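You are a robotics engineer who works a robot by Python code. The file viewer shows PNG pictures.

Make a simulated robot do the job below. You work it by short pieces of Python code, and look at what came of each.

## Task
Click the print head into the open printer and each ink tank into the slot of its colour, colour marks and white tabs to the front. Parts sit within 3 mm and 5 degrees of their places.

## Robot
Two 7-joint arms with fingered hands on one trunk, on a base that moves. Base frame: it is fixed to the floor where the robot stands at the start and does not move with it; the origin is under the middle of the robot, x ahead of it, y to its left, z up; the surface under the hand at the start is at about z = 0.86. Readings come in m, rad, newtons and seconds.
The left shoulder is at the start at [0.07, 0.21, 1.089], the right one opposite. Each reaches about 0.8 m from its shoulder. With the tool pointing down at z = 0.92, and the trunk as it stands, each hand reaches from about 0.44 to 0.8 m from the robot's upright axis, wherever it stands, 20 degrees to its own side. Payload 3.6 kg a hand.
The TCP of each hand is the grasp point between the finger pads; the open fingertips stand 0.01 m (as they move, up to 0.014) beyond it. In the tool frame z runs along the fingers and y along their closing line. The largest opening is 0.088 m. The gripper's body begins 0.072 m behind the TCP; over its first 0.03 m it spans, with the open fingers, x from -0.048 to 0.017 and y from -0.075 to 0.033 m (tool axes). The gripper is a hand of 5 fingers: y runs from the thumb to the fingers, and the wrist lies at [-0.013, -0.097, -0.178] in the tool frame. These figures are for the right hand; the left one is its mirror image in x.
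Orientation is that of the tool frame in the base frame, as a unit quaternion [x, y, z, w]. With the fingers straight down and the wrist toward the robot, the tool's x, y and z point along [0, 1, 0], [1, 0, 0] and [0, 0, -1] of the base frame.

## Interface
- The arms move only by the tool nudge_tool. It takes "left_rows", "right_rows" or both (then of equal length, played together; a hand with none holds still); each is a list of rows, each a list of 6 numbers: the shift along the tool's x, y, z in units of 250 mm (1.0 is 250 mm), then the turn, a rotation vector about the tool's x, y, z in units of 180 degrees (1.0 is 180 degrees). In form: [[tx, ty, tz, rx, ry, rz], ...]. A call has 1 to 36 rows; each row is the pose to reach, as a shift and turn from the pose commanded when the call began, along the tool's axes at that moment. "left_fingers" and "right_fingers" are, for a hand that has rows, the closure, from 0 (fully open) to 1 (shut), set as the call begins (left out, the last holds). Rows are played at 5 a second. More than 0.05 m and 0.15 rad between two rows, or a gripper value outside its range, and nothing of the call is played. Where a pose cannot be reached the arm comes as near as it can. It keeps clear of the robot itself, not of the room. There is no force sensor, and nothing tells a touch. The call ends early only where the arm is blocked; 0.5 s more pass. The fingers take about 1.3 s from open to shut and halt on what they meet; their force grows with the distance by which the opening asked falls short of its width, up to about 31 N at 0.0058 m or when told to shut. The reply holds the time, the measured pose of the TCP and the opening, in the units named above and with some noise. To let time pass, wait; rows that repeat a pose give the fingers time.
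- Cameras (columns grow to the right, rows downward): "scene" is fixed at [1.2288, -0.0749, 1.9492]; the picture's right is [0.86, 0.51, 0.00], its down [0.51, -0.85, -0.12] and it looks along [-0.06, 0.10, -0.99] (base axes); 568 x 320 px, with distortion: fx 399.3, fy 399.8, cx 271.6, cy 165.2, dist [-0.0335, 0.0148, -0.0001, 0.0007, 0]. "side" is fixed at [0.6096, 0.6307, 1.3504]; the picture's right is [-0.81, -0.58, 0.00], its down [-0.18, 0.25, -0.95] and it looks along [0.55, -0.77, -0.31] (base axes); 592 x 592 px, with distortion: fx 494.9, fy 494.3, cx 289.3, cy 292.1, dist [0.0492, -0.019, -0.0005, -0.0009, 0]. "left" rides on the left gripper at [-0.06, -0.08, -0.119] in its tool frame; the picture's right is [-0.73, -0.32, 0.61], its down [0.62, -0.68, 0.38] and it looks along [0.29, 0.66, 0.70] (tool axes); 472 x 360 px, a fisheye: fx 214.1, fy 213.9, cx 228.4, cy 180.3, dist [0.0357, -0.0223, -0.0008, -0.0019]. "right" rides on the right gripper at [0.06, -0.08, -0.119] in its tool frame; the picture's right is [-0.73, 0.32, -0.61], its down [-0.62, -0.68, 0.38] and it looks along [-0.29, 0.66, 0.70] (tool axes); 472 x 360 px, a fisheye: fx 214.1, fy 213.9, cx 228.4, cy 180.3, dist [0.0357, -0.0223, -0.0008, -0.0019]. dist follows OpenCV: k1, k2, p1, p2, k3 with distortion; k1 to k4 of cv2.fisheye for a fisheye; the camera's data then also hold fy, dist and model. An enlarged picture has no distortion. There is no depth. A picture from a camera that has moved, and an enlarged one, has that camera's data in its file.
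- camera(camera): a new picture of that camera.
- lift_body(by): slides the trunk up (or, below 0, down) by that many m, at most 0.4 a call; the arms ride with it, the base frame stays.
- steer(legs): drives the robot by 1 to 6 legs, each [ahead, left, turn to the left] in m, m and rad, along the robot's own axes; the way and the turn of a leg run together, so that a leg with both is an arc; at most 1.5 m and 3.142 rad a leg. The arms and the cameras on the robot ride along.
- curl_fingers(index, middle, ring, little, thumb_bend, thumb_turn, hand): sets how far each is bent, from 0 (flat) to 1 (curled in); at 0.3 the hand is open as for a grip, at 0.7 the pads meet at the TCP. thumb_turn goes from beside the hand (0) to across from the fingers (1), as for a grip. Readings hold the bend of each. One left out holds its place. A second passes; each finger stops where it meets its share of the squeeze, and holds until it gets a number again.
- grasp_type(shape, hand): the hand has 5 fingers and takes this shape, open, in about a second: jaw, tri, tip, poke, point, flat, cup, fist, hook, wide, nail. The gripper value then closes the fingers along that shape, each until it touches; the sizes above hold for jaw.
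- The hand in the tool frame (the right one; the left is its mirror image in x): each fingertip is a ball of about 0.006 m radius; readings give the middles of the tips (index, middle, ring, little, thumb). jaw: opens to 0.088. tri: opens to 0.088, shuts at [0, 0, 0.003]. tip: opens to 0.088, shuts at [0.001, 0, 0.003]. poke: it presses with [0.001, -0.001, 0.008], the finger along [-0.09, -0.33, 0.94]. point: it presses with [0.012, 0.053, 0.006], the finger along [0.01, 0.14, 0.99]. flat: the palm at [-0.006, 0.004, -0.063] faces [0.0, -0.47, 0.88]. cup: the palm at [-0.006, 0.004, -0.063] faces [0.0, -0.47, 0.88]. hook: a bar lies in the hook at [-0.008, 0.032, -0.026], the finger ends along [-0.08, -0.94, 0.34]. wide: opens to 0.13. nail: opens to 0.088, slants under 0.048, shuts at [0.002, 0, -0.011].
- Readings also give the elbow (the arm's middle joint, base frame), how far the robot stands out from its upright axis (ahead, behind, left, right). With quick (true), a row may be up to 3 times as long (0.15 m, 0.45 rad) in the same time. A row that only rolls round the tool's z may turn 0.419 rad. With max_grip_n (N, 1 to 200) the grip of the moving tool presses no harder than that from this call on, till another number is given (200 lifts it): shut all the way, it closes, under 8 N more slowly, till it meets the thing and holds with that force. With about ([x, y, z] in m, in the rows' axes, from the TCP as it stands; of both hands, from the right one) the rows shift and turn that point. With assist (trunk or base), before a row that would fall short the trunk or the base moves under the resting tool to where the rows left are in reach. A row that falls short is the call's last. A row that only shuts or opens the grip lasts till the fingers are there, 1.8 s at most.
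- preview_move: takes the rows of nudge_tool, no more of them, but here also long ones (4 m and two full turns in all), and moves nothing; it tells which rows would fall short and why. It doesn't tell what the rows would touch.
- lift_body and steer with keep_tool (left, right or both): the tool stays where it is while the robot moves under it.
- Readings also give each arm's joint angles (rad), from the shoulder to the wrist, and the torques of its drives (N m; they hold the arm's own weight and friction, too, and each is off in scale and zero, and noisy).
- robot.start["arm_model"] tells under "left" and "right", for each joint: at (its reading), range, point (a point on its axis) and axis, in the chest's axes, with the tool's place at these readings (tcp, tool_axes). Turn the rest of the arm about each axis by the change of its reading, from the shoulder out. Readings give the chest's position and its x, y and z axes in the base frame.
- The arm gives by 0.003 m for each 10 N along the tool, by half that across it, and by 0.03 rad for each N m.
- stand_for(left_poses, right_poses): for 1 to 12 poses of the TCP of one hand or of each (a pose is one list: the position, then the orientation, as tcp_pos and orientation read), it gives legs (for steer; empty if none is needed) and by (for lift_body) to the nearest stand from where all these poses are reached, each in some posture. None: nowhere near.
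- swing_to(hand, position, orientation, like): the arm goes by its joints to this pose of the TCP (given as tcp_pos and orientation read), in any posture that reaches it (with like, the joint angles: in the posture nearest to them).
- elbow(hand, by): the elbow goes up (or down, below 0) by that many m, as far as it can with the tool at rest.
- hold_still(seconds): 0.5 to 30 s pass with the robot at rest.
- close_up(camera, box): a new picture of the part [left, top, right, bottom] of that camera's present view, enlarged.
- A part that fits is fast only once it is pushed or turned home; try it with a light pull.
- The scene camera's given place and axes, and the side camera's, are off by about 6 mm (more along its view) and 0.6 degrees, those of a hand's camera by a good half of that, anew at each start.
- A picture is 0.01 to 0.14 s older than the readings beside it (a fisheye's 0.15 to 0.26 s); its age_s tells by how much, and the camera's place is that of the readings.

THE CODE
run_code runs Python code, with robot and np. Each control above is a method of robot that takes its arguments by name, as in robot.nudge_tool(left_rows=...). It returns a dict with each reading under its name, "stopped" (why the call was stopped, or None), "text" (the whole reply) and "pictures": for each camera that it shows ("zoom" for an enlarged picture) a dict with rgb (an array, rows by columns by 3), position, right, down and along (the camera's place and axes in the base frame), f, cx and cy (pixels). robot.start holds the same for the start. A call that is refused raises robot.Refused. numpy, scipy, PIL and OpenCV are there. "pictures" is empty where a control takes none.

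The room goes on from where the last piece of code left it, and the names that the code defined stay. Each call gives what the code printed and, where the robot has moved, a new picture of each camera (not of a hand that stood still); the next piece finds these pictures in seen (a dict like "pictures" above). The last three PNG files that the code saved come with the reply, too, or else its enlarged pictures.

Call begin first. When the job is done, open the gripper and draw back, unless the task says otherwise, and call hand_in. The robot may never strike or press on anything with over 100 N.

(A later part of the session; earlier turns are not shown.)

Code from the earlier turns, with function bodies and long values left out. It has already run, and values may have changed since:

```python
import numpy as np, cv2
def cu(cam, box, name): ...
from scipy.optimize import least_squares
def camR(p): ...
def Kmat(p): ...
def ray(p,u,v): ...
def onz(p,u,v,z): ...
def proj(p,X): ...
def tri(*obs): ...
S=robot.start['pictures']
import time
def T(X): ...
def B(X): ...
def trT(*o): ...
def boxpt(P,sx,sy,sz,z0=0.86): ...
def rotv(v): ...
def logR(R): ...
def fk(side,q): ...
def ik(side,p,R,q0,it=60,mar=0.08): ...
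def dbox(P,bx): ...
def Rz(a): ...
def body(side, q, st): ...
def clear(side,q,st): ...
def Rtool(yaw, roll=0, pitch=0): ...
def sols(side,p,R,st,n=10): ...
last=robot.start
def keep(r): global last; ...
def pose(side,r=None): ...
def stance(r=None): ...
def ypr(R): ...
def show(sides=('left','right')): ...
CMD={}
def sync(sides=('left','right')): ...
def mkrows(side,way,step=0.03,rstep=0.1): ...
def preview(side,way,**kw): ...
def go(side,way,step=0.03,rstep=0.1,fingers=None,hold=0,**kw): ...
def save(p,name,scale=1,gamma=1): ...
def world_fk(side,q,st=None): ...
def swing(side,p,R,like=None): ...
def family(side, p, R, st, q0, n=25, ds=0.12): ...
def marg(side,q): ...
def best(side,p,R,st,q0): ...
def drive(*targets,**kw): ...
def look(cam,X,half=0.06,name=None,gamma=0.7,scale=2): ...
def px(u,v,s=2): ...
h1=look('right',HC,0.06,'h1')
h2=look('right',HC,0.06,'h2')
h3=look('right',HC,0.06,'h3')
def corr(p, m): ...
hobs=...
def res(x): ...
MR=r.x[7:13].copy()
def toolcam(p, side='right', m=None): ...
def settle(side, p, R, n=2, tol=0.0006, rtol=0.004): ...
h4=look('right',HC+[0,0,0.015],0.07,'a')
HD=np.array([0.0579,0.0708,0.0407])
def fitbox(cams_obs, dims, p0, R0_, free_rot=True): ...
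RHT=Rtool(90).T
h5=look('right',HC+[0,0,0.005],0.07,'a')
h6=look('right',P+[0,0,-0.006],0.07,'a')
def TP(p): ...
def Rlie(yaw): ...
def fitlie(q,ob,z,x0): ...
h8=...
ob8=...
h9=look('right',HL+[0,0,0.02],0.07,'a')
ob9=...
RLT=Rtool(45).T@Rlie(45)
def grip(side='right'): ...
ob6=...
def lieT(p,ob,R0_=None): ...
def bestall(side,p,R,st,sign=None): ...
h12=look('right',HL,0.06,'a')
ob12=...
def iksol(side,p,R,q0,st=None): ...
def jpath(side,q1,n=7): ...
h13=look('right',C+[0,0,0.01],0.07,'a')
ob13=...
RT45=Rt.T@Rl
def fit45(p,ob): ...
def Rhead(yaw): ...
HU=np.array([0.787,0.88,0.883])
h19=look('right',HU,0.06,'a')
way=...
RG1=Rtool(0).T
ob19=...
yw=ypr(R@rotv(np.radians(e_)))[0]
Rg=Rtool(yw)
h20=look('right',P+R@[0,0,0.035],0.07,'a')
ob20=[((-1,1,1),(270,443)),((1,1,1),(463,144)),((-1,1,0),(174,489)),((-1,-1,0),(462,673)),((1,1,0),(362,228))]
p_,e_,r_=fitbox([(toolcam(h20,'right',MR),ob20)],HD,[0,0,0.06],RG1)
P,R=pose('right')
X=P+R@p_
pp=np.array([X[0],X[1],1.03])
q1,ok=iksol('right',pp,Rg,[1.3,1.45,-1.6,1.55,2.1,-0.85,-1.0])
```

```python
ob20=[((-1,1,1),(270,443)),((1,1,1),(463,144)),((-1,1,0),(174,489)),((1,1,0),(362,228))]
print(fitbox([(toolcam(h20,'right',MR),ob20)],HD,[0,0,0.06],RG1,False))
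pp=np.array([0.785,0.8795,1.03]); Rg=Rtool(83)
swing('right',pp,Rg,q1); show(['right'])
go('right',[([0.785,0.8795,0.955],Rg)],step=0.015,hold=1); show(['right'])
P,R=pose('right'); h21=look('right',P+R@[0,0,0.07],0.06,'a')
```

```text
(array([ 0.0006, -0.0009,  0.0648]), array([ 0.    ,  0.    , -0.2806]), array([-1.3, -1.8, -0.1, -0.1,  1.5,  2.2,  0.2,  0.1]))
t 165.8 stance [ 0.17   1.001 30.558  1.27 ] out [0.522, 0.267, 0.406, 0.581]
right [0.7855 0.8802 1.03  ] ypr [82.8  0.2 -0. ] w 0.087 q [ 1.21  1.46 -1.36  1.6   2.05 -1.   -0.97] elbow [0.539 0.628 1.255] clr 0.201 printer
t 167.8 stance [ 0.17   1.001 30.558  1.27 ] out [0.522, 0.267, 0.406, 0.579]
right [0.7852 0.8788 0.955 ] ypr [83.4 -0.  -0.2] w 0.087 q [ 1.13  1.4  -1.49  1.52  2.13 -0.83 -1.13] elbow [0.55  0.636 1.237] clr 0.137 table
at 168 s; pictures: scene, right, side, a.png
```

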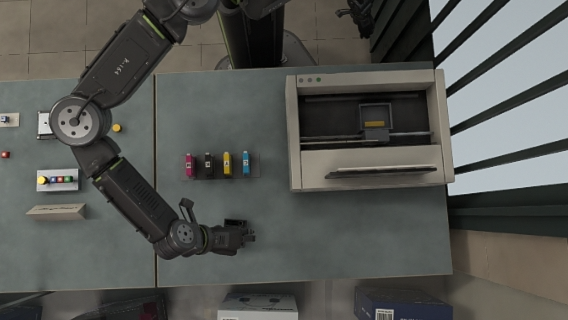

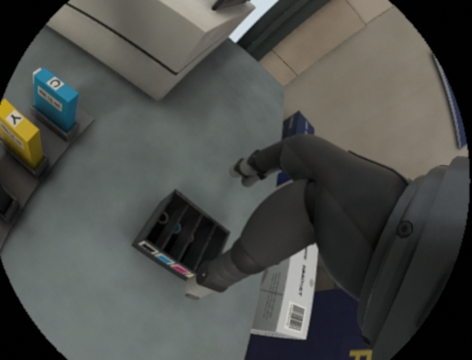

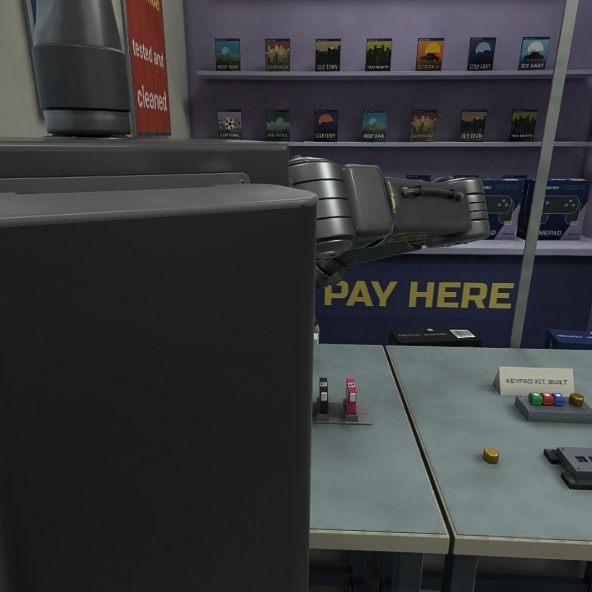

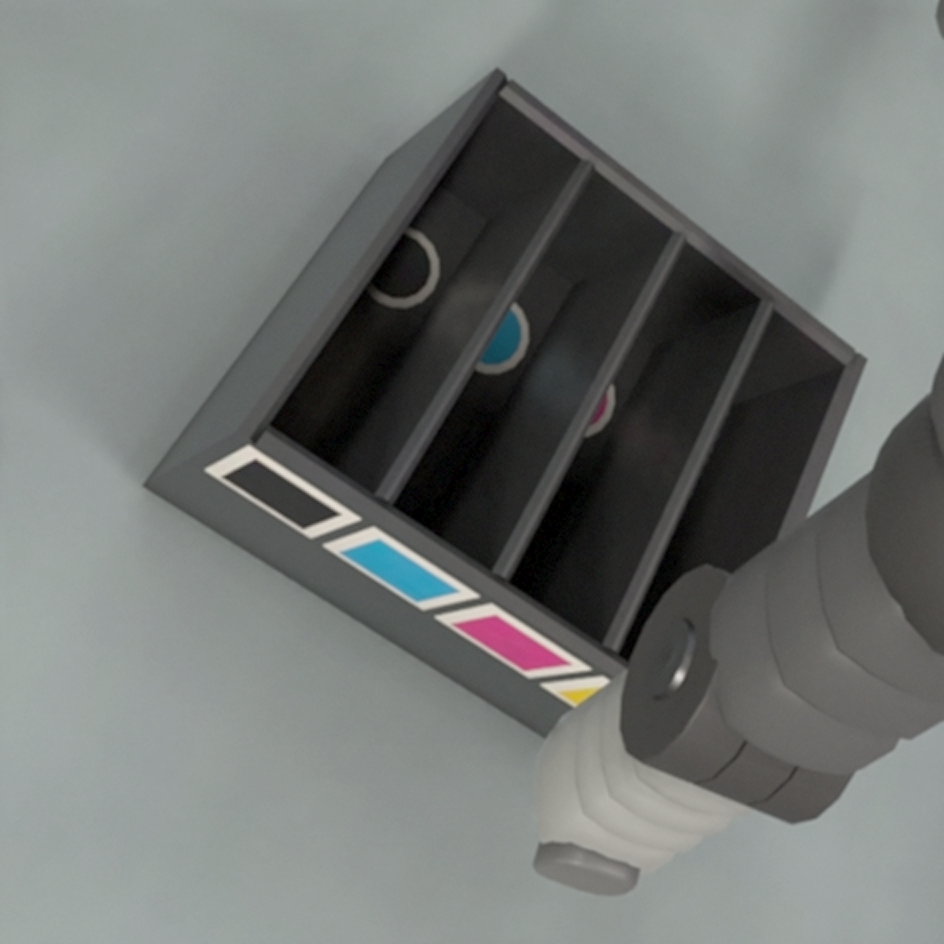

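```python
ob21=[((-1,1,1),(248,442)),((1,1,1),(499,67)),((1,-1,1),(866,360)),((-1,1,0),(143,485)),((1,1,0),(386,159))]
p_,e_,r_=fitbox([(toolcam(h21,'right',MR),ob21)],HD,[0,0,0.09],RG1,False); print(p_,e_,r_)
print(fitbox([(toolcam(h21,'right',MR),ob21)],HD,[0,0,0.09],RG1))
c,Rc=CMD['right']; Rg=Rc@rotv(np.radians(e_))
tgt=c+Rc@(p_-[0,0,0.0285]); print(tgt)
tgt[2]=np.clip(tgt[2],0.888,0.892)
go('right',[([tgt[0],tgt[1],0.925],Rg),(tgt,Rg)],step=0.008,hold=1); show(['right'])
go('right',[CMD['right']],fingers=0.27,hold=4,max_grip_n=13); grip()
go('right',[CMD['right']],fingers=1.0,hold=6,max_grip_n=13); grip()
P,R=pose('right'); h22=look('right',P+R@[0,0,0.008],0.065,'a')
go('right',[(tgt+[0,0,0.008],Rg)],step=0.003,hold=1); grip()
for i in range(4):
    keep(robot.hold_still(seconds=2.0)); grip()
P,R=pose('right'); h23=look('right',P+R@[0,0,0.008],0.065,'b')
```

```text
[-0.0006 -0.0006  0.0915] [0.     0.     0.4636] [-2.2 -4.   0.1  1.2  1.1 -1.6  1.4  3.4  0.2  1.9]
(array([ 0.0001, -0.    ,  0.092 ]), array([-0.9605,  1.5655,  0.0822]), array([-1. , -1. ,  1.6,  1.5, -0.4, -0.7,  0.4,  1.4, -0.5, -1.3]))
[0.7855 0.8788 0.892 ]
t 170.1 stance [ 0.172  1.    30.558  1.27 ] out [0.522, 0.267, 0.406, 0.573]
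right [0.7859 0.8784 0.8915] ypr [82.8  0.   0. ] w 0.087 q [ 1.04  1.3  -1.56  1.39  2.25 -0.72 -1.3 ] elbow [0.566 0.653 1.215] clr 0.074 table
w 0.0561 [[0.0069, 0.0339, 0.0027], [-0.0073, 0.0355, 0.0024], [-0.0005, -0.0355, 0.0029]]
w 0.0529 [[0.008, 0.0318, 0.0036], [-0.0071, 0.0325, 0.0036], [-0.0002, -0.0331, 0.0031]]
w 0.0529 [[0.008, 0.0318, 0.0036], [-0.0071, 0.0325, 0.0036], [-0.0002, -0.0331, 0.0031]]
w 0.0529 [[0.008, 0.0318, 0.0036], [-0.0071, 0.0325, 0.0036], [-0.0002, -0.0331, 0.0031]]
w 0.0512 [[0.008, 0.0318, 0.0036], [-0.0071, 0.0325, 0.0036], [0.0008, -0.0324, 0.0022]]
w 0.0523 [[0.008, 0.0318, 0.0036], [-0.0071, 0.0325, 0.0036], [-0.0006, -0.0334, 0.0029]]
w 0.0523 [[0.008, 0.0318, 0.0036], [-0.0076, 0.0328, 0.0031], [0.001, -0.0331, 0.003]]
at 183 s; pictures: scene, right, side, a.png, b.png
```

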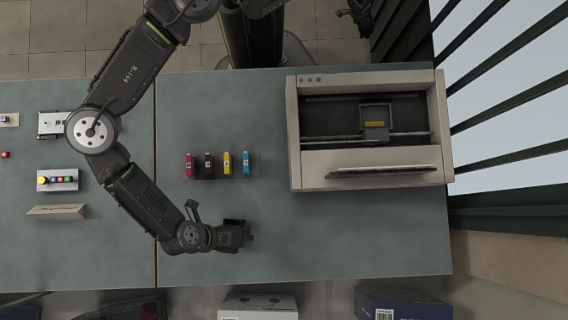

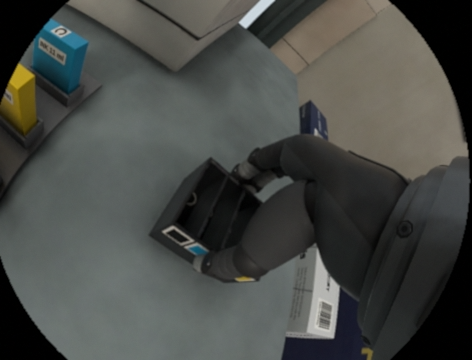

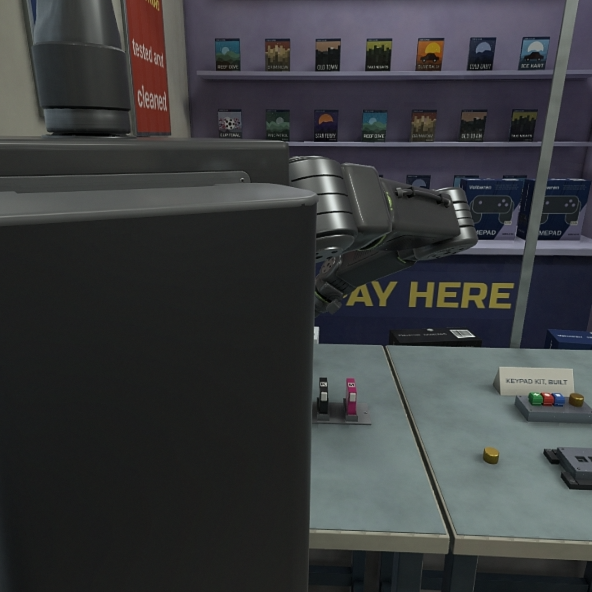

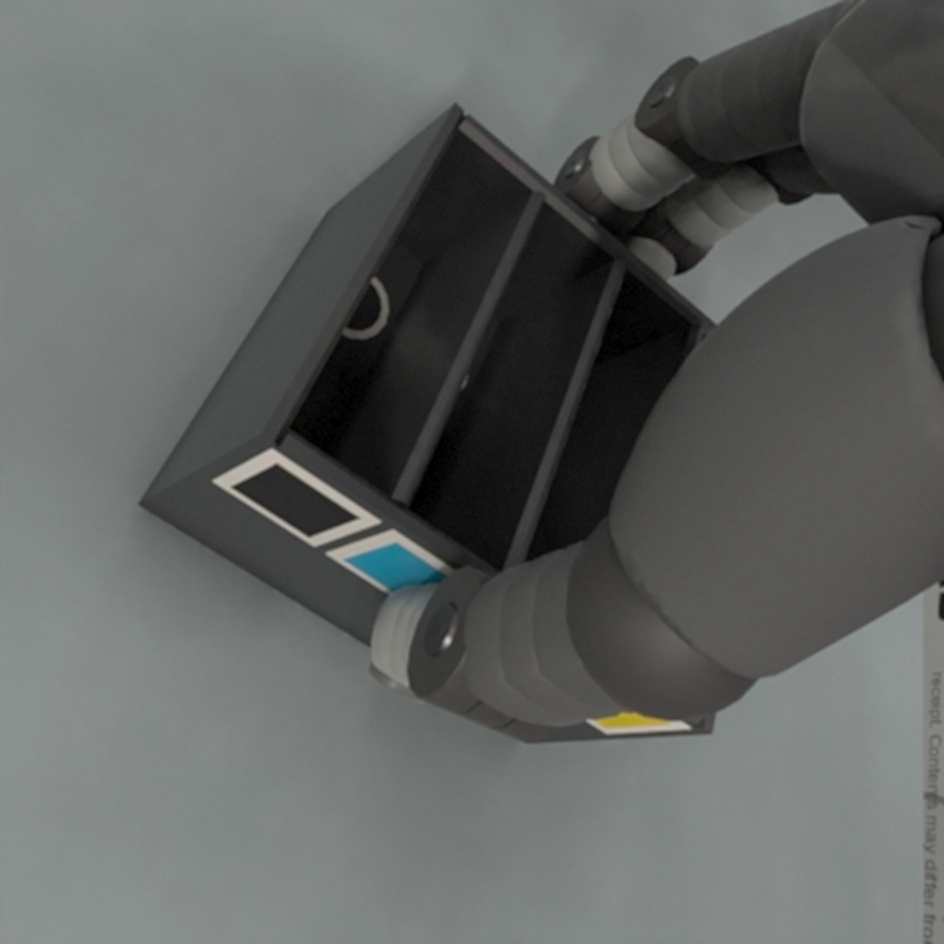

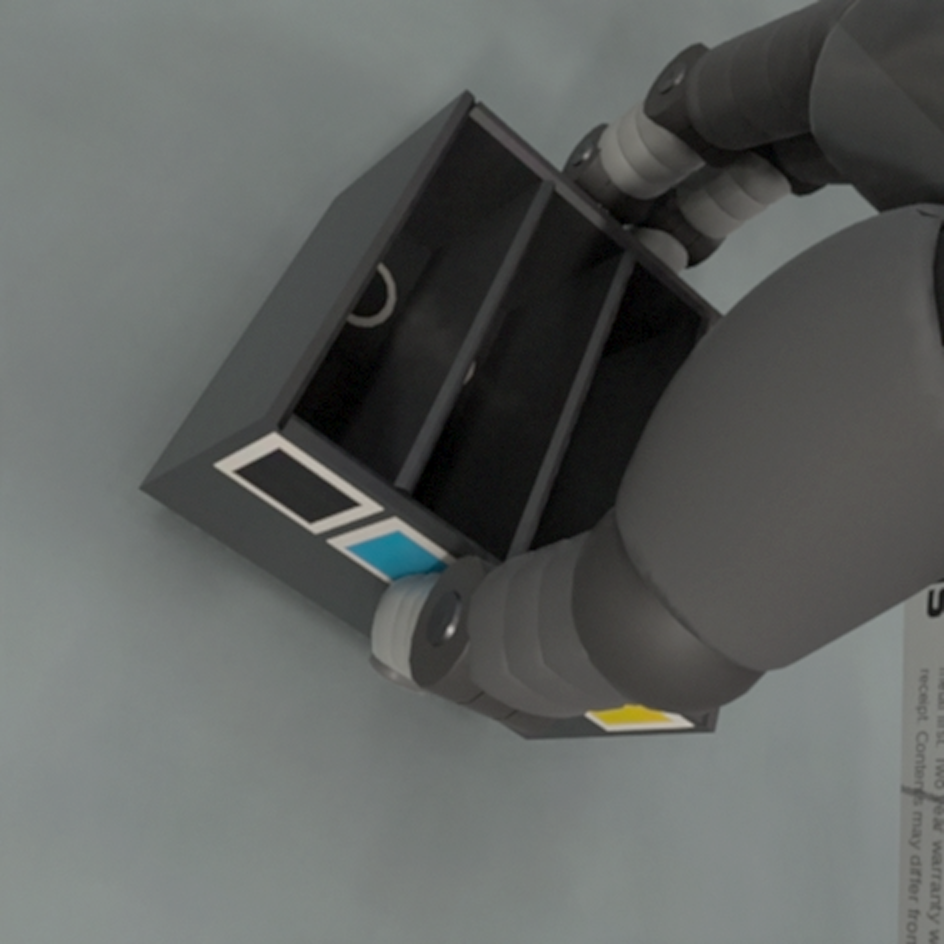

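```python
ob22=[((-1,1,1),(271,441)),((1,1,1),(456,102)),((-1,1,0),(139,503)),((1,1,0),(329,212)),((-1,-1,0),(527,742)),((-1,-1,1),(711,733))]
ob23=[((-1,1,1),(276,426)),((1,1,1),(468,89)),((-1,1,0),(139,487)),((1,1,0),(339,198)),((-1,-1,0),(526,739)),((-1,-1,1),(714,730))]
print(fitbox([(toolcam(h22,'right',MR),ob22)],HD,[0,0,0.03],RG1))
print(fitbox([(toolcam(h23,'right',MR),ob23)],HD,[0,0,0.03],RG1))
ob4=[((-1,1,1),(444,173)),((1,1,1),(677,369)),((-1,-1,1),(222,533)),((-1,-1,0),(123,582)),((-1,1,0),(340,257))]
ob5=[((-1,1,1),(456,155)),((1,-1,1),(594,758)),((-1,-1,1),(253,526)),((-1,-1,0),(134,583)),((-1,1,0),(338,248)),((1,-1,0),(431,761))]
views=[(h1,hobs[0][1],RHT),(h2,hobs[1][1],RHT),(h3,hobs[2][1],RHT),(h4,ob4,RHT),(h5,ob5,RHT),(h6,ob6,RHT),(h8,ob8,RLT),(h9,ob9,RLT),(h12,ob12,RLT),(h13,ob13,RT45),(h19,ob19,RG1),(h21,ob21,RG1),(h22,ob22,RG1),(h23,ob23,RG1)]
init=[]
for p,ob,Rr_ in views:
    a,b,c_=fitbox([(toolcam(p,'right',MR),ob)],HD,[0,0,0.1],Rr_); init+=list(a)+list(np.radians(b))
def resb(x):
    d=np.array([x[0],0.0705,x[1]]); out=[]
    for i,(p,ob,Rr_) in enumerate(views):
        y=x[2+6*i:8+6*i]; q=toolcam(p,'right',MR); R=rotv(y[3:])@Rr_
        out+=list((proj(q,np.array([y[:3]+R@(np.array(s)*d*[.5,.5,1]) for s,_ in ob]))-np.array([px(*uv) for _,uv in ob])).ravel())
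    return np.array(out)
r=least_squares(resb,np.r_[0.0579,0.0407,init],x_scale=0.001,loss='soft_l1'); print(r.x[:2],np.sqrt(np.mean(r.fun**2)))
V=r.x[2:].reshape(-1,6); print(np.c_[V[:,:3],np.degrees(V[:,3:])])
```

```text
(array([ 0.0013, -0.002 ,  0.0279]), array([-0.6564,  0.5292, -1.7549]), array([-1.3, -1.1,  1.6,  0.7,  0.8,  2.1, -0.5, -0.6, -1.2, -0.9,  0.7, -0.1]))
(array([ 0.0015, -0.0021,  0.028 ]), array([-0.7162,  1.1619, -0.7295]), array([-1.3, -1.5,  1.7,  0.7,  1.3,  2.2, -1.3, -0.6, -0.9, -1.3,  0.6,  0.6]))
[0.0576 0.04  ] 0.921671394462262
[[-0.0271  0.0785  0.3012 -0.2324 -0.3079 -9.5512]
 [ 0.0078  0.0028  0.1951  0.7525 -0.0175 -0.2548]
 [ 0.0078  0.0015  0.1154  0.779   0.4557 -0.2447]
 [ 0.0008 -0.0032  0.0571  1.1295 -0.0028  0.4594]
 [-0.0005 -0.0025  0.0323  0.2661 -0.0863 -0.4158]
 [-0.0002 -0.0023  0.0324  0.0149  0.2129 -0.4239]
 [-0.0198 -0.0007  0.1292  0.2821  0.0987  1.0078]
 [-0.0204 -0.0006  0.0512 -0.5886 -0.2016  0.8965]
 [-0.0309 -0.0145  0.1268 -0.7769  0.0649 -0.6474]
 [-0.004  -0.0036  0.0703 -0.7603 -0.3264 -0.4126]
 [ 0.0032 -0.0025  0.1353 -0.5713  1.1837 -1.2819]
 [ 0.0005 -0.0008  0.0902 -0.7185  1.7074  0.0662]
 [ 0.0016 -0.0027  0.0268 -0.4076  0.7224 -1.821 ]
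 [ 0.0019 -0.0027  0.027  -0.362   1.3785 -0.8218]]
at 183 s; pictures: none, as the robot has not moved
```

```python
HD=np.array([0.0576,0.0705,0.040])
c,Rc=CMD['right']
way=[(np.array([0.785,0.88,0.903]),Rtool(20))]
r=preview('right',way,step=0.006,rstep=0.06)
if 'short' not in r['text'].split('\n')[0]:
    go('right',way,step=0.006,rstep=0.06); show(['right']); grip()
    P,R=pose('right'); h24=look('right',P+R@[0,0,0.008],0.065,'a')
```

```text
every row is in reach
right fingertips at the last pose, as now bent (base frame): [[1.196, -0.187, 0.9], [1.187, -0.199, 0.9], [1.15, -0.188, 0.958], [1.143, -0.195, 0.962], [1.14, -0.153, 0.9]]
t 187.5 stance [ 0.172  1.001 30.558  1.27 ] out [0.525, 0.267, 0.406, 0.572]
right [0.7842 0.8779 0.9026] ypr [20.3 -0.2 -0.3] w 0.0526 q [ 1.01  1.41 -1.58  1.85  0.62 -0.65  1.16] elbow [0.544 0.632 1.23 ] clr 0.085 table
w 0.0526 [[0.008, 0.0318, 0.0036], [-0.0066, 0.0322, 0.0033], [-0.0011, -0.0323, 0.003]]
at 188 s; pictures: scene, right, side, a.png
```

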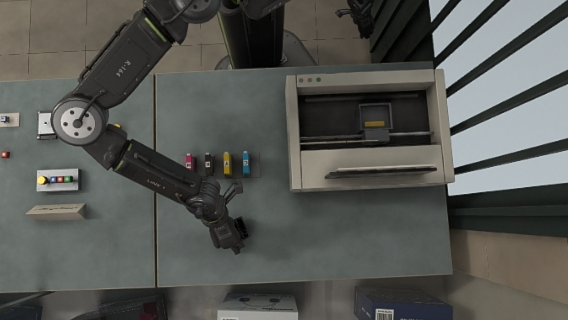

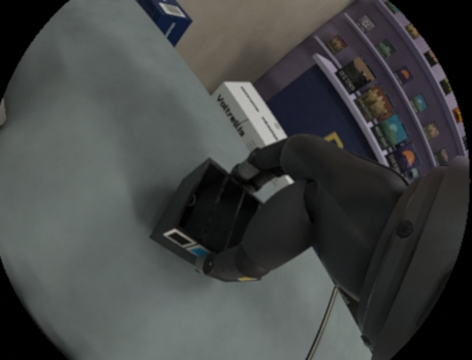

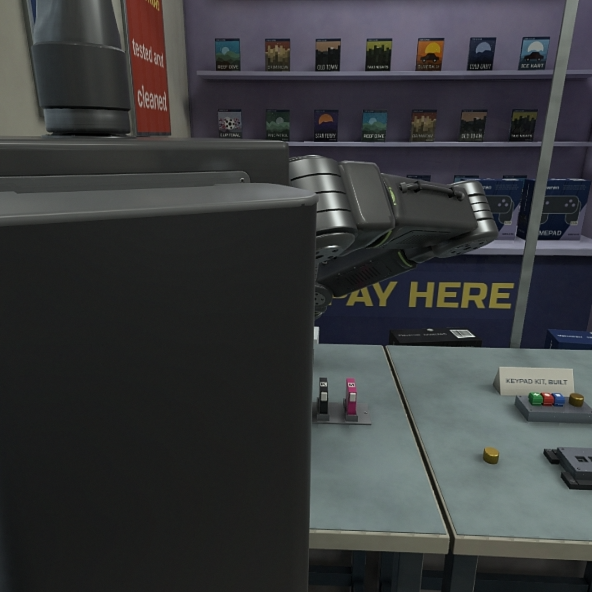

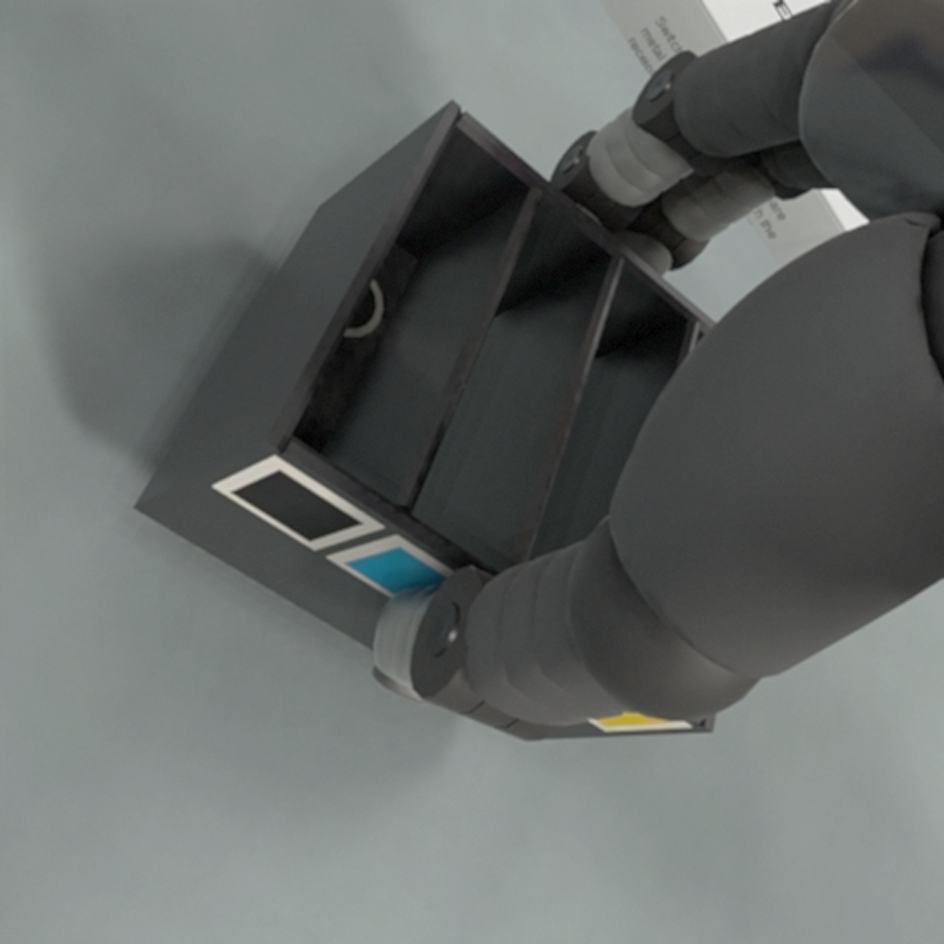

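```python
def fitG1(p,ob): 
    a=fitbox([(toolcam(p,'right',MR),ob)],HD,[0,0,0.03],RG1); print(a); return a
fitG1(h24,[((-1,1,1),(274,449)),((1,1,1),(453,99)),((-1,1,0),(135,507)),((1,1,0),(321,206)),((-1,-1,0),(529,740)),((-1,-1,1),(713,731))])
go('right',[(np.array([0.785,0.88,0.975]),Rtool(20))],step=0.008); grip()
if last['right_gripper_width']>0.045:
    drive((-0.12,1.02,30.5)); show(['right']); grip()
    P,R=pose('right'); h25=look('right',P+R@[0,0,0.008],0.065,'a')
```

```text
(array([ 0.0017, -0.0026,  0.0266]), array([-0.5022,  1.4581, -2.951 ]), array([-1.3, -1.1,  1.2,  0.4,  1.1,  2.2, -0.2, -0.3, -1.9, -1.1,  1.2,  0.1]))
w 0.0514 [[0.008, 0.0318, 0.0036], [-0.0078, 0.0316, 0.003], [-0.0002, -0.0324, 0.0029]]
t 192.4 stance [-0.125  1.015 30.468  1.269] out [0.525, 0.267, 0.406, 0.578]
right [0.4911 0.8944 0.9752] ypr [20.4  0.   0. ] w 0.0517 q [ 1.12  1.51 -1.48  1.96  0.85 -0.79  0.96] elbow [0.235 0.632 1.249] clr 0.129 printer
w 0.0517 [[0.008, 0.0318, 0.0036], [-0.0078, 0.0316, 0.003], [-0.0002, -0.0324, 0.0029]]
at 192 s; pictures: scene, right, left, side, a.png
```

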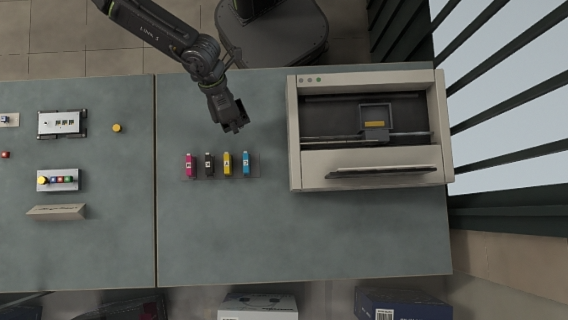

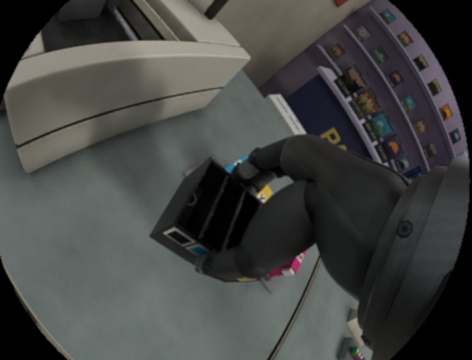

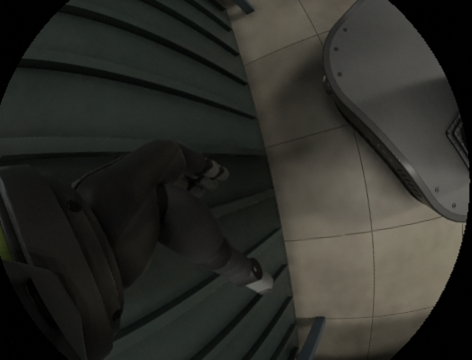

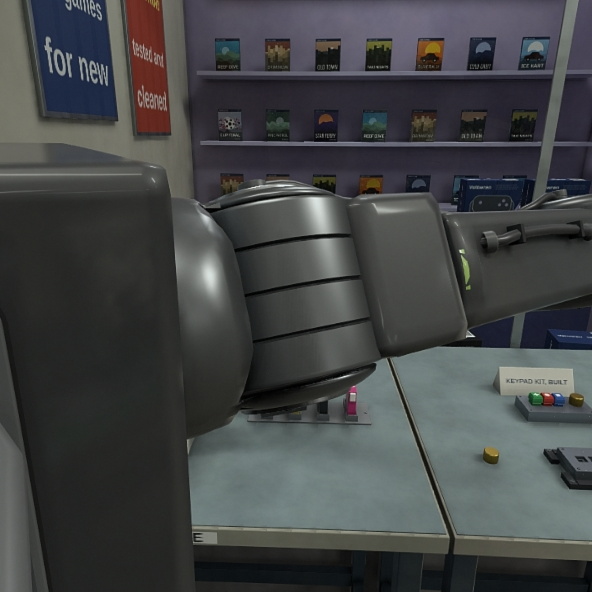

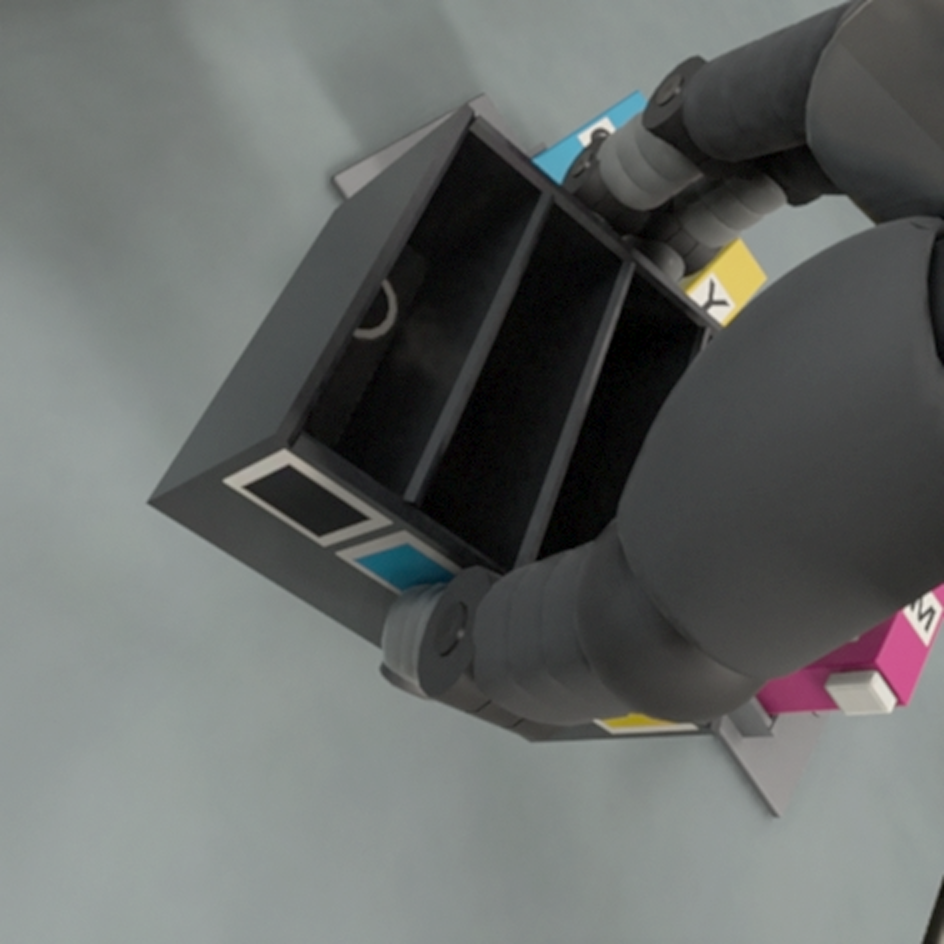

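```python
fitG1(h25,[((-1,1,1),(283,442)),((1,1,1),(467,102)),((-1,1,0),(148,501)),((1,1,0),(337,208)),((-1,-1,0),(531,742)),((-1,-1,1),(715,733))])
way=[(np.array([0.485,0.89,0.93]),Rtool(0)),(np.array([0.485,0.89,0.897]),Rtool(0))]
r=preview('right',way,step=0.008,rstep=0.06)
if 'short' not in r['text'].split('\n')[0]:
    go('right',way,step=0.008,rstep=0.06); grip()
    go('right',[(np.array([0.485,0.89,0.8895]),Rtool(0))],step=0.002,hold=2); show(['right']); grip()
    P,R=pose('right'); h26=look('right',P+R@[0,0,0.008],0.065,'a')
```

```text
(array([ 0.0017, -0.0024,  0.0269]), array([-0.611 ,  1.5559, -1.7726]), array([-1.1, -1.2,  1.4,  0.9,  0.2,  1.7, -0.5, -0.2, -1. , -1.5,  1. ,  0.3]))
every row is in reach
right fingertips at the last pose, as now bent (base frame): [[1.033, 0.06, 0.893], [1.02, 0.052, 0.893], [0.989, 0.075, 0.951], [0.981, 0.07, 0.955], [0.991, 0.11, 0.893]]
w 0.0523 [[0.008, 0.0318, 0.0036], [-0.0078, 0.0316, 0.003], [-0.0002, -0.0324, 0.0029]]
t 196.2 stance [-0.124  1.014 30.463  1.27 ] out [0.513, 0.267, 0.406, 0.568]
right [0.4851 0.8894 0.8907] ypr [0.1 0.  0.1] w 0.0524 q [ 0.95  1.35 -1.53  1.88  0.49 -0.93  1.56] elbow [0.259 0.656 1.215] clr 0.061 printer
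w 0.0524 [[0.008, 0.0318, 0.0036], [-0.0068, 0.0316, 0.003], [-0.0002, -0.0324, 0.0029]]
at 196 s; pictures: scene, right, side, a.png
```

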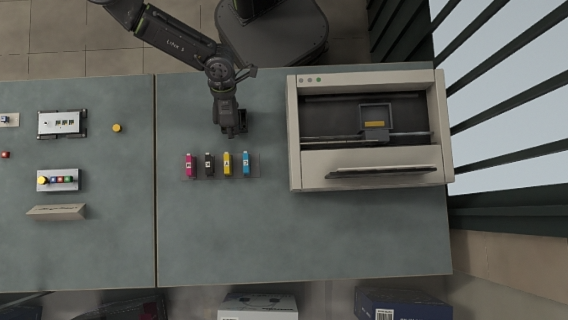

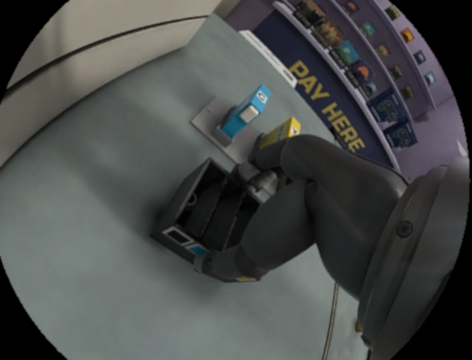

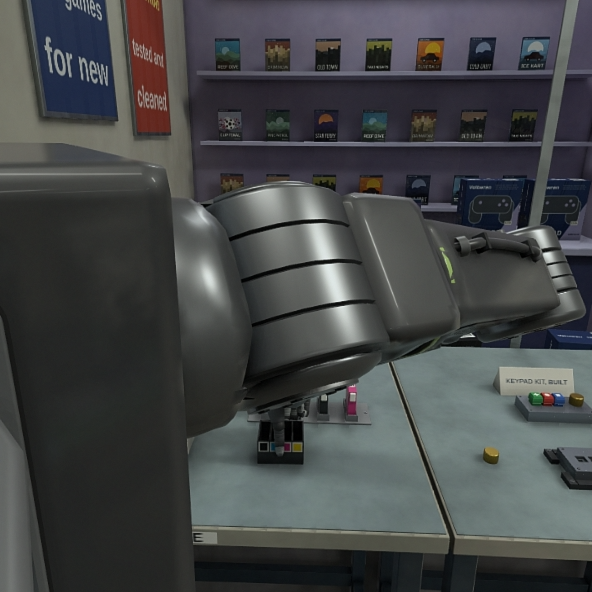

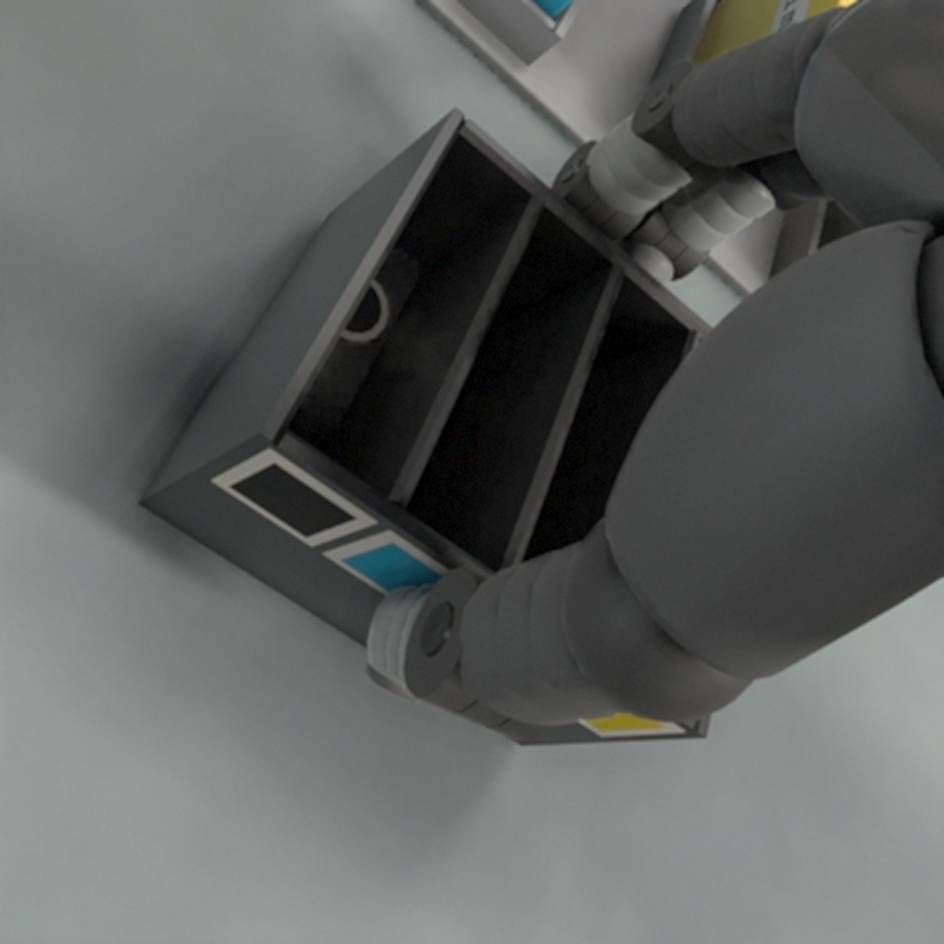

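```python
go('right',[(np.array([0.485,0.89,0.888]),Rtool(0))],hold=1)
go('right',[CMD['right']],fingers=0.3,hold=3); grip()
go('right',[CMD['right']],fingers=0.1,hold=3); grip()
go('right',[(np.array([0.485,0.89,1.04]),Rtool(0))],step=0.02); show(['right'])
SC=T(S['side']['position'])
def sight(st,q,X):
    P=SC+np.linspace(0.02,0.85,60)[:,None]*(np.array(X)-SC)
    L=(P-[st[0],st[1],st[3]])@Rz(st[2])
    d=min(dbox(L,([-0.19,-0.1,-1],[0,0.1,0.04])).min(),dbox(L,([-0.02,-0.14,-0.14],[0.14,0.14,0.07])).min(),dbox(L,([0.0,-0.06,0],[0.12,0.06,0.5])).min(),
          (np.linalg.norm(L-[0.067,0.21,0],axis=1)-0.06).min())
    s,pts=body('right',q,st)
    return min(d,(np.linalg.norm(P[:,None]-s[None,:14,:3],axis=2)-s[None,:14,3]).min())
t0=time.time(); out=[]
for a0,b0,h in [(-0.12,1.08,62),(-0.18,1.08,75),(-0.15,1.12,60),(-0.1,1.15,60),(-0.2,1.15,75),(-0.05,0.95,55),(-0.1,0.95,60),(-0.1,0.88,60),(-0.2,1.0,75)]:
  for cz in (1.05,1.1,1.2):
    st=(a0,b0,np.radians(h),cz); row=[]
    for p in ([0.51,1.258,0.995],[0.51,1.258,1.06]):
        fam=family('right',p,Rtool(0),st,[0.3,1.7,-0.6,1.7,1.2,-1.0,1.8],n=14,ds=0.25)
        if not fam: row.append(None); continue
        q=max(fam,key=lambda q:marg('right',q)); row.append((round(marg('right',q),2),round(sight(st,q,[0.49,1.258,0.985]),3)))
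    print(a0,b0,h,cz,row)
```

```text
w 0.062 [[0.0067, 0.0363, 0.0026], [-0.0065, 0.0367, 0.003], [0.0, -0.0381, 0.0033]]
w 0.0815 [[0.0068, 0.0421, 0.0053], [-0.0076, 0.0448, 0.0035], [0.0004, -0.0455, 0.0023]]
t 201.9 stance [-0.124  1.014 30.468  1.27 ] out [0.514, 0.267, 0.406, 0.581]
right [0.4842 0.888  1.0385] ypr [ 0.2 -0.1  0.1] w 0.0811 q [ 1.14  1.52 -1.31  2.1   0.85 -1.2   1.28] elbow [0.233 0.63  1.26 ] clr 0.167 printer
-0.12 1.08 62 1.05 [(0.21, np.float64(-0.001)), (0.15, np.float64(0.001))]
-0.12 1.08 62 1.1 [(0.3, np.float64(-0.015)), (0.18, np.float64(-0.02))]
-0.12 1.08 62 1.2 [(0.37, np.float64(-0.046)), (0.31, np.float64(-0.046))]
-0.18 1.08 75 1.05 [(0.26, np.float64(-0.038)), (0.21, np.float64(-0.042))]
-0.18 1.08 75 1.1 [(0.32, np.float64(-0.035)), (0.25, np.float64(-0.035))]
-0.18 1.08 75 1.2 [(0.46, np.float64(0.002)), (0.37, np.float64(-0.002))]
-0.15 1.12 60 1.05 [(0.29, np.float64(-0.021)), (0.16, np.float64(-0.02))]
-0.15 1.12 60 1.1 [(0.3, np.float64(-0.042)), (0.26, np.float64(-0.052))]
-0.15 1.12 60 1.2 [(0.38, np.float64(-0.012)), (0.35, np.float64(-0.011))]
-0.1 1.15 60 1.05 [(0.2, np.float64(-0.03)), (0.17, np.float64(-0.027))]
-0.1 1.15 60 1.1 [(0.31, np.float64(-0.043)), (0.18, np.float64(-0.041))]
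-0.1 1.15 60 1.2 [(0.34, np.float64(0.003)), (0.32, np.float64(0.003))]
-0.2 1.15 75 1.05 [(0.28, np.float64(-0.055)), (0.18, np.float64(-0.055))]
-0.2 1.15 75 1.1 [(0.32, np.float64(-0.031)), (0.28, np.float64(-0.02))]
-0.2 1.15 75 1.2 [(0.48, np.float64(0.035)), (0.4, np.float64(0.034))]
-0.05 0.95 55 1.05 [(0.05, np.float64(0.0)), None]
-0.05 0.95 55 1.1 [(0.08, np.float64(0.0)), (0.02, np.float64(0.0))]
-0.05 0.95 55 1.2 [(0.14, np.float64(0.0)), (0.1, np.float64(0.0))]
-0.1 0.95 60 1.05 [(0.05, np.float64(0.0)), (0.02, np.float64(0.0))]
-0.1 0.95 60 1.1 [(0.07, np.float64(0.0)), (0.03, np.float64(0.0))]
-0.1 0.95 60 1.2 [(0.15, np.float64(0.0)), (0.08, np.float64(0.0))]
-0.1 0.88 60 1.05 [(0.06, np.float64(0.0)), (0.02, np.float64(0.0))]
-0.1 0.88 60 1.1 [(0.12, np.float64(0.0)), (0.03, np.float64(0.0))]
-0.1 0.88 60 1.2 [(0.2, np.float64(0.0)), (0.14, np.float64(0.0))]
-0.2 1.0 75 1.05 [(0.28, np.float64(0.002)), (0.21, np.float64(-0.014))]
-0.2 1.0 75 1.1 [(0.35, np.float64(-0.019)), (0.28, np.float64(-0.02))]
-0.2 1.0 75 1.2 [(0.06, np.float64(-0.049)), (0.4, np.float64(-0.049))]
at 202 s; pictures: scene, right, side
```

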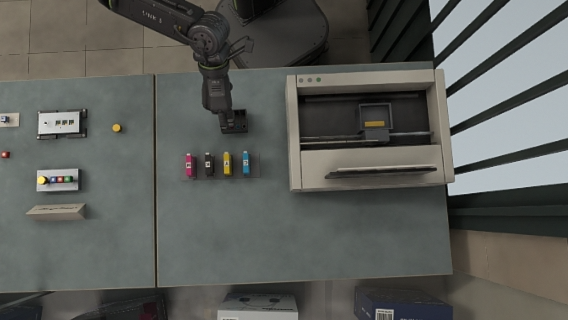

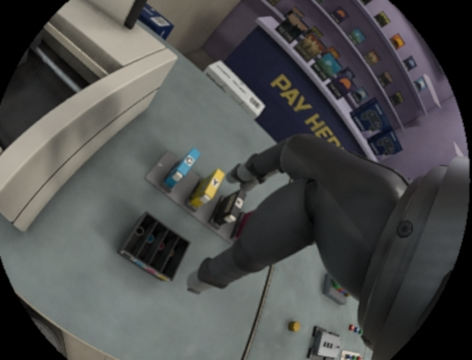

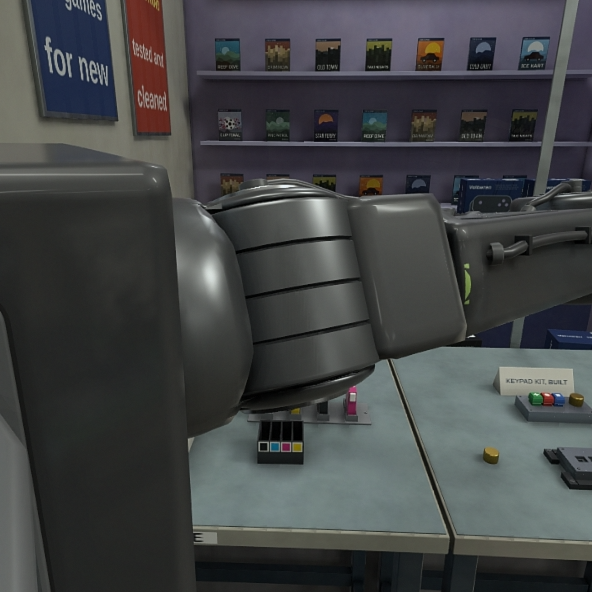

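```python
for a0,b0,h in [(-0.1,1.14,68),(-0.12,1.13,70),(-0.08,1.14,62),(-0.15,1.14,72)]:
  for cz in (1.23,1.28):
    st=(a0,b0,np.radians(h),cz); row=[]
    for p in ([0.51,1.258,0.995],[0.51,1.258,1.06],[0.605,0.775,0.908],[0.605,0.775,1.0],[0.605,0.925,0.908],[0.485,0.89,0.89],[0.52,0.95,1.06]):
        fam=family('right',p,Rtool(0),st,[0.3,1.9,-0.6,1.7,1.2,-1.0,1.5],n=14,ds=0.25)
        if not fam: row.append(None); continue
        q=max(fam,key=lambda q:marg('right',q)); row.append(round(marg('right',q),2))
        if p[1]>1.2: row.append(float(round(sight(st,q,[0.49,1.258,0.985]),3))); qq=q
    print(a0,b0,h,cz,row,np.round(qq,2))
```

```text
-0.1 1.14 68 1.23 [0.31, 0.016, 0.29, 0.016, 0.27, 0.18, 0.43, 0.19, 0.13] [ 0.2   2.25 -0.66  2.22  1.15 -0.96  1.9 ]
-0.1 1.14 68 1.28 [0.36, 0.005, 0.3, 0.005, 0.24, 0.41, 0.34, 0.14, 0.04] [-0.02  2.22 -0.65  2.21  0.97 -0.87  2.13]
-0.12 1.13 70 1.23 [0.38, 0.021, 0.36, 0.021, 0.29, 0.21, 0.45, 0.2, 0.16] [ 0.36  2.14 -0.75  2.15  1.14 -1.05  1.79]
-0.12 1.13 70 1.28 [0.43, 0.003, 0.37, 0.003, 0.26, 0.3, 0.3, 0.15, 0.07] [ 0.14  2.13 -0.74  2.14  1.   -0.94  1.98]
-0.08 1.14 62 1.23 [0.29, 0.016, 0.27, 0.016, 0.66, 0.21, 0.47, 0.25, None] [-0.02  2.22 -0.36  2.25  1.16 -1.04  1.97]
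-0.08 1.14 62 1.28 [0.34, 0.005, 0.28, 0.005, 0.69, 0.63, 0.54, 0.2, 0.06] [-0.21  2.19 -0.34  2.24  1.   -0.98  2.14]
-0.15 1.14 72 1.23 [0.47, 0.037, 0.37, 0.037, 0.43, 0.29, 0.69, 0.18, 0.25] [ 0.39  2.19 -0.87  2.06  1.18 -0.94  1.71]
-0.15 1.14 72 1.28 [0.52, 0.023, 0.46, 0.023, None, 0.34, 0.83, 0.16, 0.1] [ 0.35  2.09 -0.93  2.05  1.01 -0.92  1.84]
at 202 s; pictures: none, as the robot has not moved
```

```python
go('right',[(np.array([0.52,0.98,1.06]),Rtool(10))]); 
drive((-0.125,1.015,70),(-0.14,1.13,70),keep_tool='right'); show()
keep(robot.lift_body(by=-0.03,keep_tool='right')); sync(); show(['right'])
way=[(np.array([0.50,1.1,1.09]),Rtool(10)),(np.array([0.50,1.2,1.09]),Rtool(0))]
r=preview('right',way)
```

```text
t 212.3 stance [-0.141  1.131 69.562  1.271] out [0.267, 0.267, 0.406, 0.733]
left [-0.4658  1.3109  0.4878] ypr [65.9 12.1 25.8] w 0.0878 q [-0.26  0.23 -0.06  0.43  0.3   0.04 -0.25] elbow [-0.396  1.248  0.976] clr 0.135 wall
right [0.519  0.9815 1.0605] ypr [10.   0.3  0.1] w 0.0811 q [ 1.14  2.56 -1.72  1.94  1.39 -0.5   0.63] elbow [0.182 0.85  1.368] clr 0.129 printer
t 214.2 stance [-0.141  1.13  69.568  1.24 ] out [0.267, 0.267, 0.406, 0.733]
right [0.5171 0.9815 1.0608] ypr [10.   0.1  0.1] w 0.0811 q [ 0.59  2.56 -1.68  1.94  2.16 -0.1   0.18] elbow [0.212 0.932 1.438] clr 0.13 printer
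right hand would fall short: row 2, 3, 4, 5, 6, 7, 8, 9 (row 2: joint 2, 5 at its end (1 is at the shoulder); short by 0.025 m and 0.0 rad; another posture of the arm reaches the last pose; with assist the robot looks for a place from which the rows are in reach)
right fingertips at the last pose, as now bent (base frame): [[1.309, 0.208, 1.085], [1.297, 0.198, 1.085], [1.258, 0.234, 1.136], [1.25, 0.23, 1.141], [1.254, 0.279, 1.087]]
at 214 s; pictures: scene, right, left, side
```

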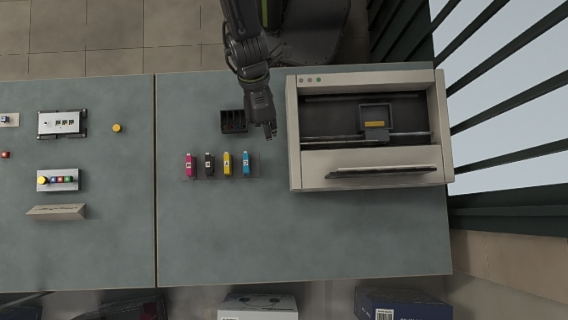

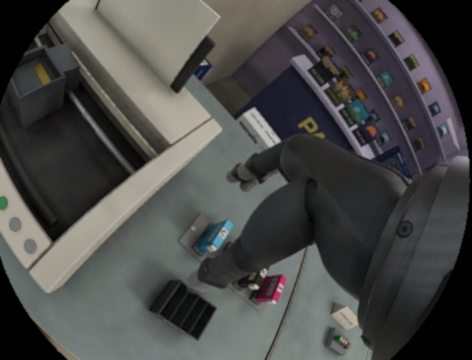

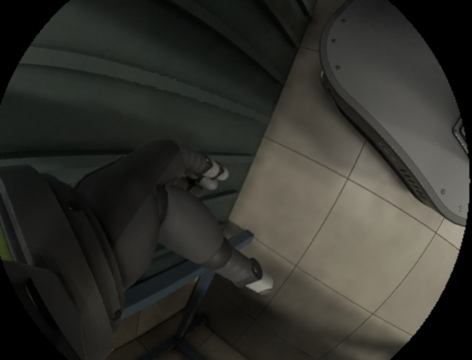

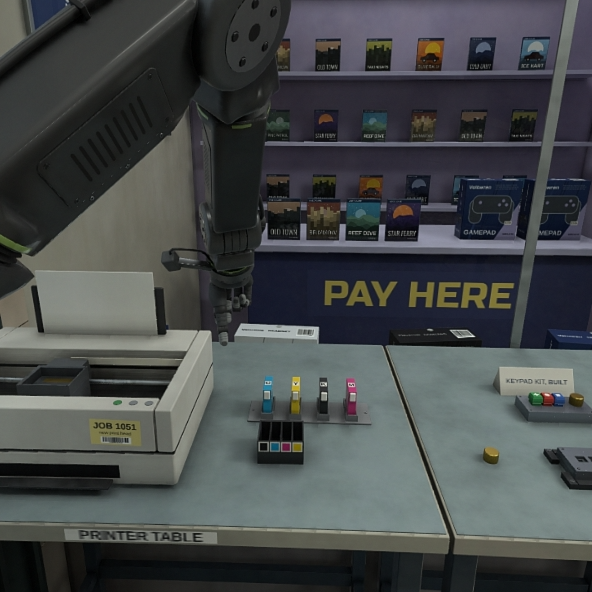

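```python
pts_=([0.51,1.258,0.995],[0.51,1.258,1.06],[0.51,1.15,1.06],[0.51,1.05,1.06],[0.52,0.95,1.06],[0.485,0.89,0.89],[0.605,0.925,0.908],[0.605,0.775,0.908],[0.605,0.775,1.0])
for a0,b0,h in [(-0.14,1.13,55),(-0.14,1.15,45),(-0.17,1.13,58),(-0.12,1.15,40)]:
  for cz in (1.24,1.30):
    st=(a0,b0,np.radians(h),cz); row=[]; qs=[]
    for p in pts_:
        fam=family('right',p,Rtool(0),st,[0.6,1.9,-1.0,1.9,1.0,-1.0,1.5],n=14,ds=0.25)
        if not fam: row.append(None); continue
        q=max(fam,key=lambda q:marg('right',q)); row.append(round(marg('right',q),2)); qs.append(q)
        if p[1]>1.2: row.append(float(round(sight(st,q,[0.49,1.258,0.985]),3)))
    print(a0,b0,h,cz,row,np.round(qs[0],2),np.round(qs[3],2))
```

```text
-0.14 1.13 55 1.24 [0.13, -0.003, 0.37, 0.001, 0.42, 0.39, 0.3, 0.51, 0.72, 0.79, 0.56] [ 1.99  1.34 -2.27  1.91  0.89 -1.29  1.7 ] [ 0.84  2.14 -1.17  2.12  1.09 -0.91  1.34]
-0.14 1.13 55 1.3 [0.26, 0.04, 0.13, 0.04, 0.44, 0.42, 0.35, 0.44, 0.87, 0.77, 0.7] [ 1.83  1.28 -2.31  1.85  0.8  -1.16  1.84] [ 0.43  2.12 -1.11  2.1   0.84 -0.68  1.71]
-0.14 1.15 45 1.24 [0.2, -0.009, 0.13, -0.009, 0.06, 0.45, 0.5, 0.64, 0.9, 0.79, 0.7] [ 1.89  1.09 -2.2   1.82  0.94 -1.22  1.71] [ 0.28  2.07 -0.68  2.06  1.12 -0.81  1.42]
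-0.14 1.15 45 1.3 [0.28, 0.034, 0.19, 0.034, 0.19, 0.47, 0.58, 0.77, 1.04, 0.73, 0.75] [ 1.71  1.05 -2.17  1.76  0.83 -1.14  1.8 ] [ 0.05  2.03 -0.65  2.04  0.89 -0.71  1.67]
-0.17 1.13 58 1.24 [0.16, -0.004, 0.05, -0.002, 0.5, 0.44, 0.3, 0.52, 0.75, 0.68, 0.67] [ 1.99  1.43 -2.25  1.83  0.89 -1.25  1.6 ] [ 1.02  2.12 -1.29  2.01  1.12 -0.94  1.2 ]
-0.17 1.13 58 1.3 [0.28, 0.046, 0.16, 0.047, 0.54, 0.51, 0.36, 0.36, 0.91, 0.31, 0.77] [ 1.7   1.38 -2.13  1.76  0.8  -1.13  1.71] [ 0.99  2.05 -1.45  1.98  0.94 -0.83  1.37]
-0.12 1.15 40 1.24 [0.23, -0.022, 0.15, -0.022, 0.37, 0.41, 0.5, 0.62, 0.91, 0.8, 0.74] [ 1.92  0.92 -2.26  1.82  0.98 -1.18  1.8 ] [ 0.27  1.9  -0.5   2.11  1.07 -1.01  1.39]
-0.12 1.15 40 1.3 [0.28, 0.028, 0.24, 0.028, 0.2, 0.43, 0.52, 0.75, 0.99, None, 0.82] [ 1.74  0.9  -2.22  1.76  0.86 -1.13  1.87] [ 0.04  1.86 -0.46  2.09  0.88 -0.92  1.55]
at 214 s; pictures: none, as the robot has not moved
```

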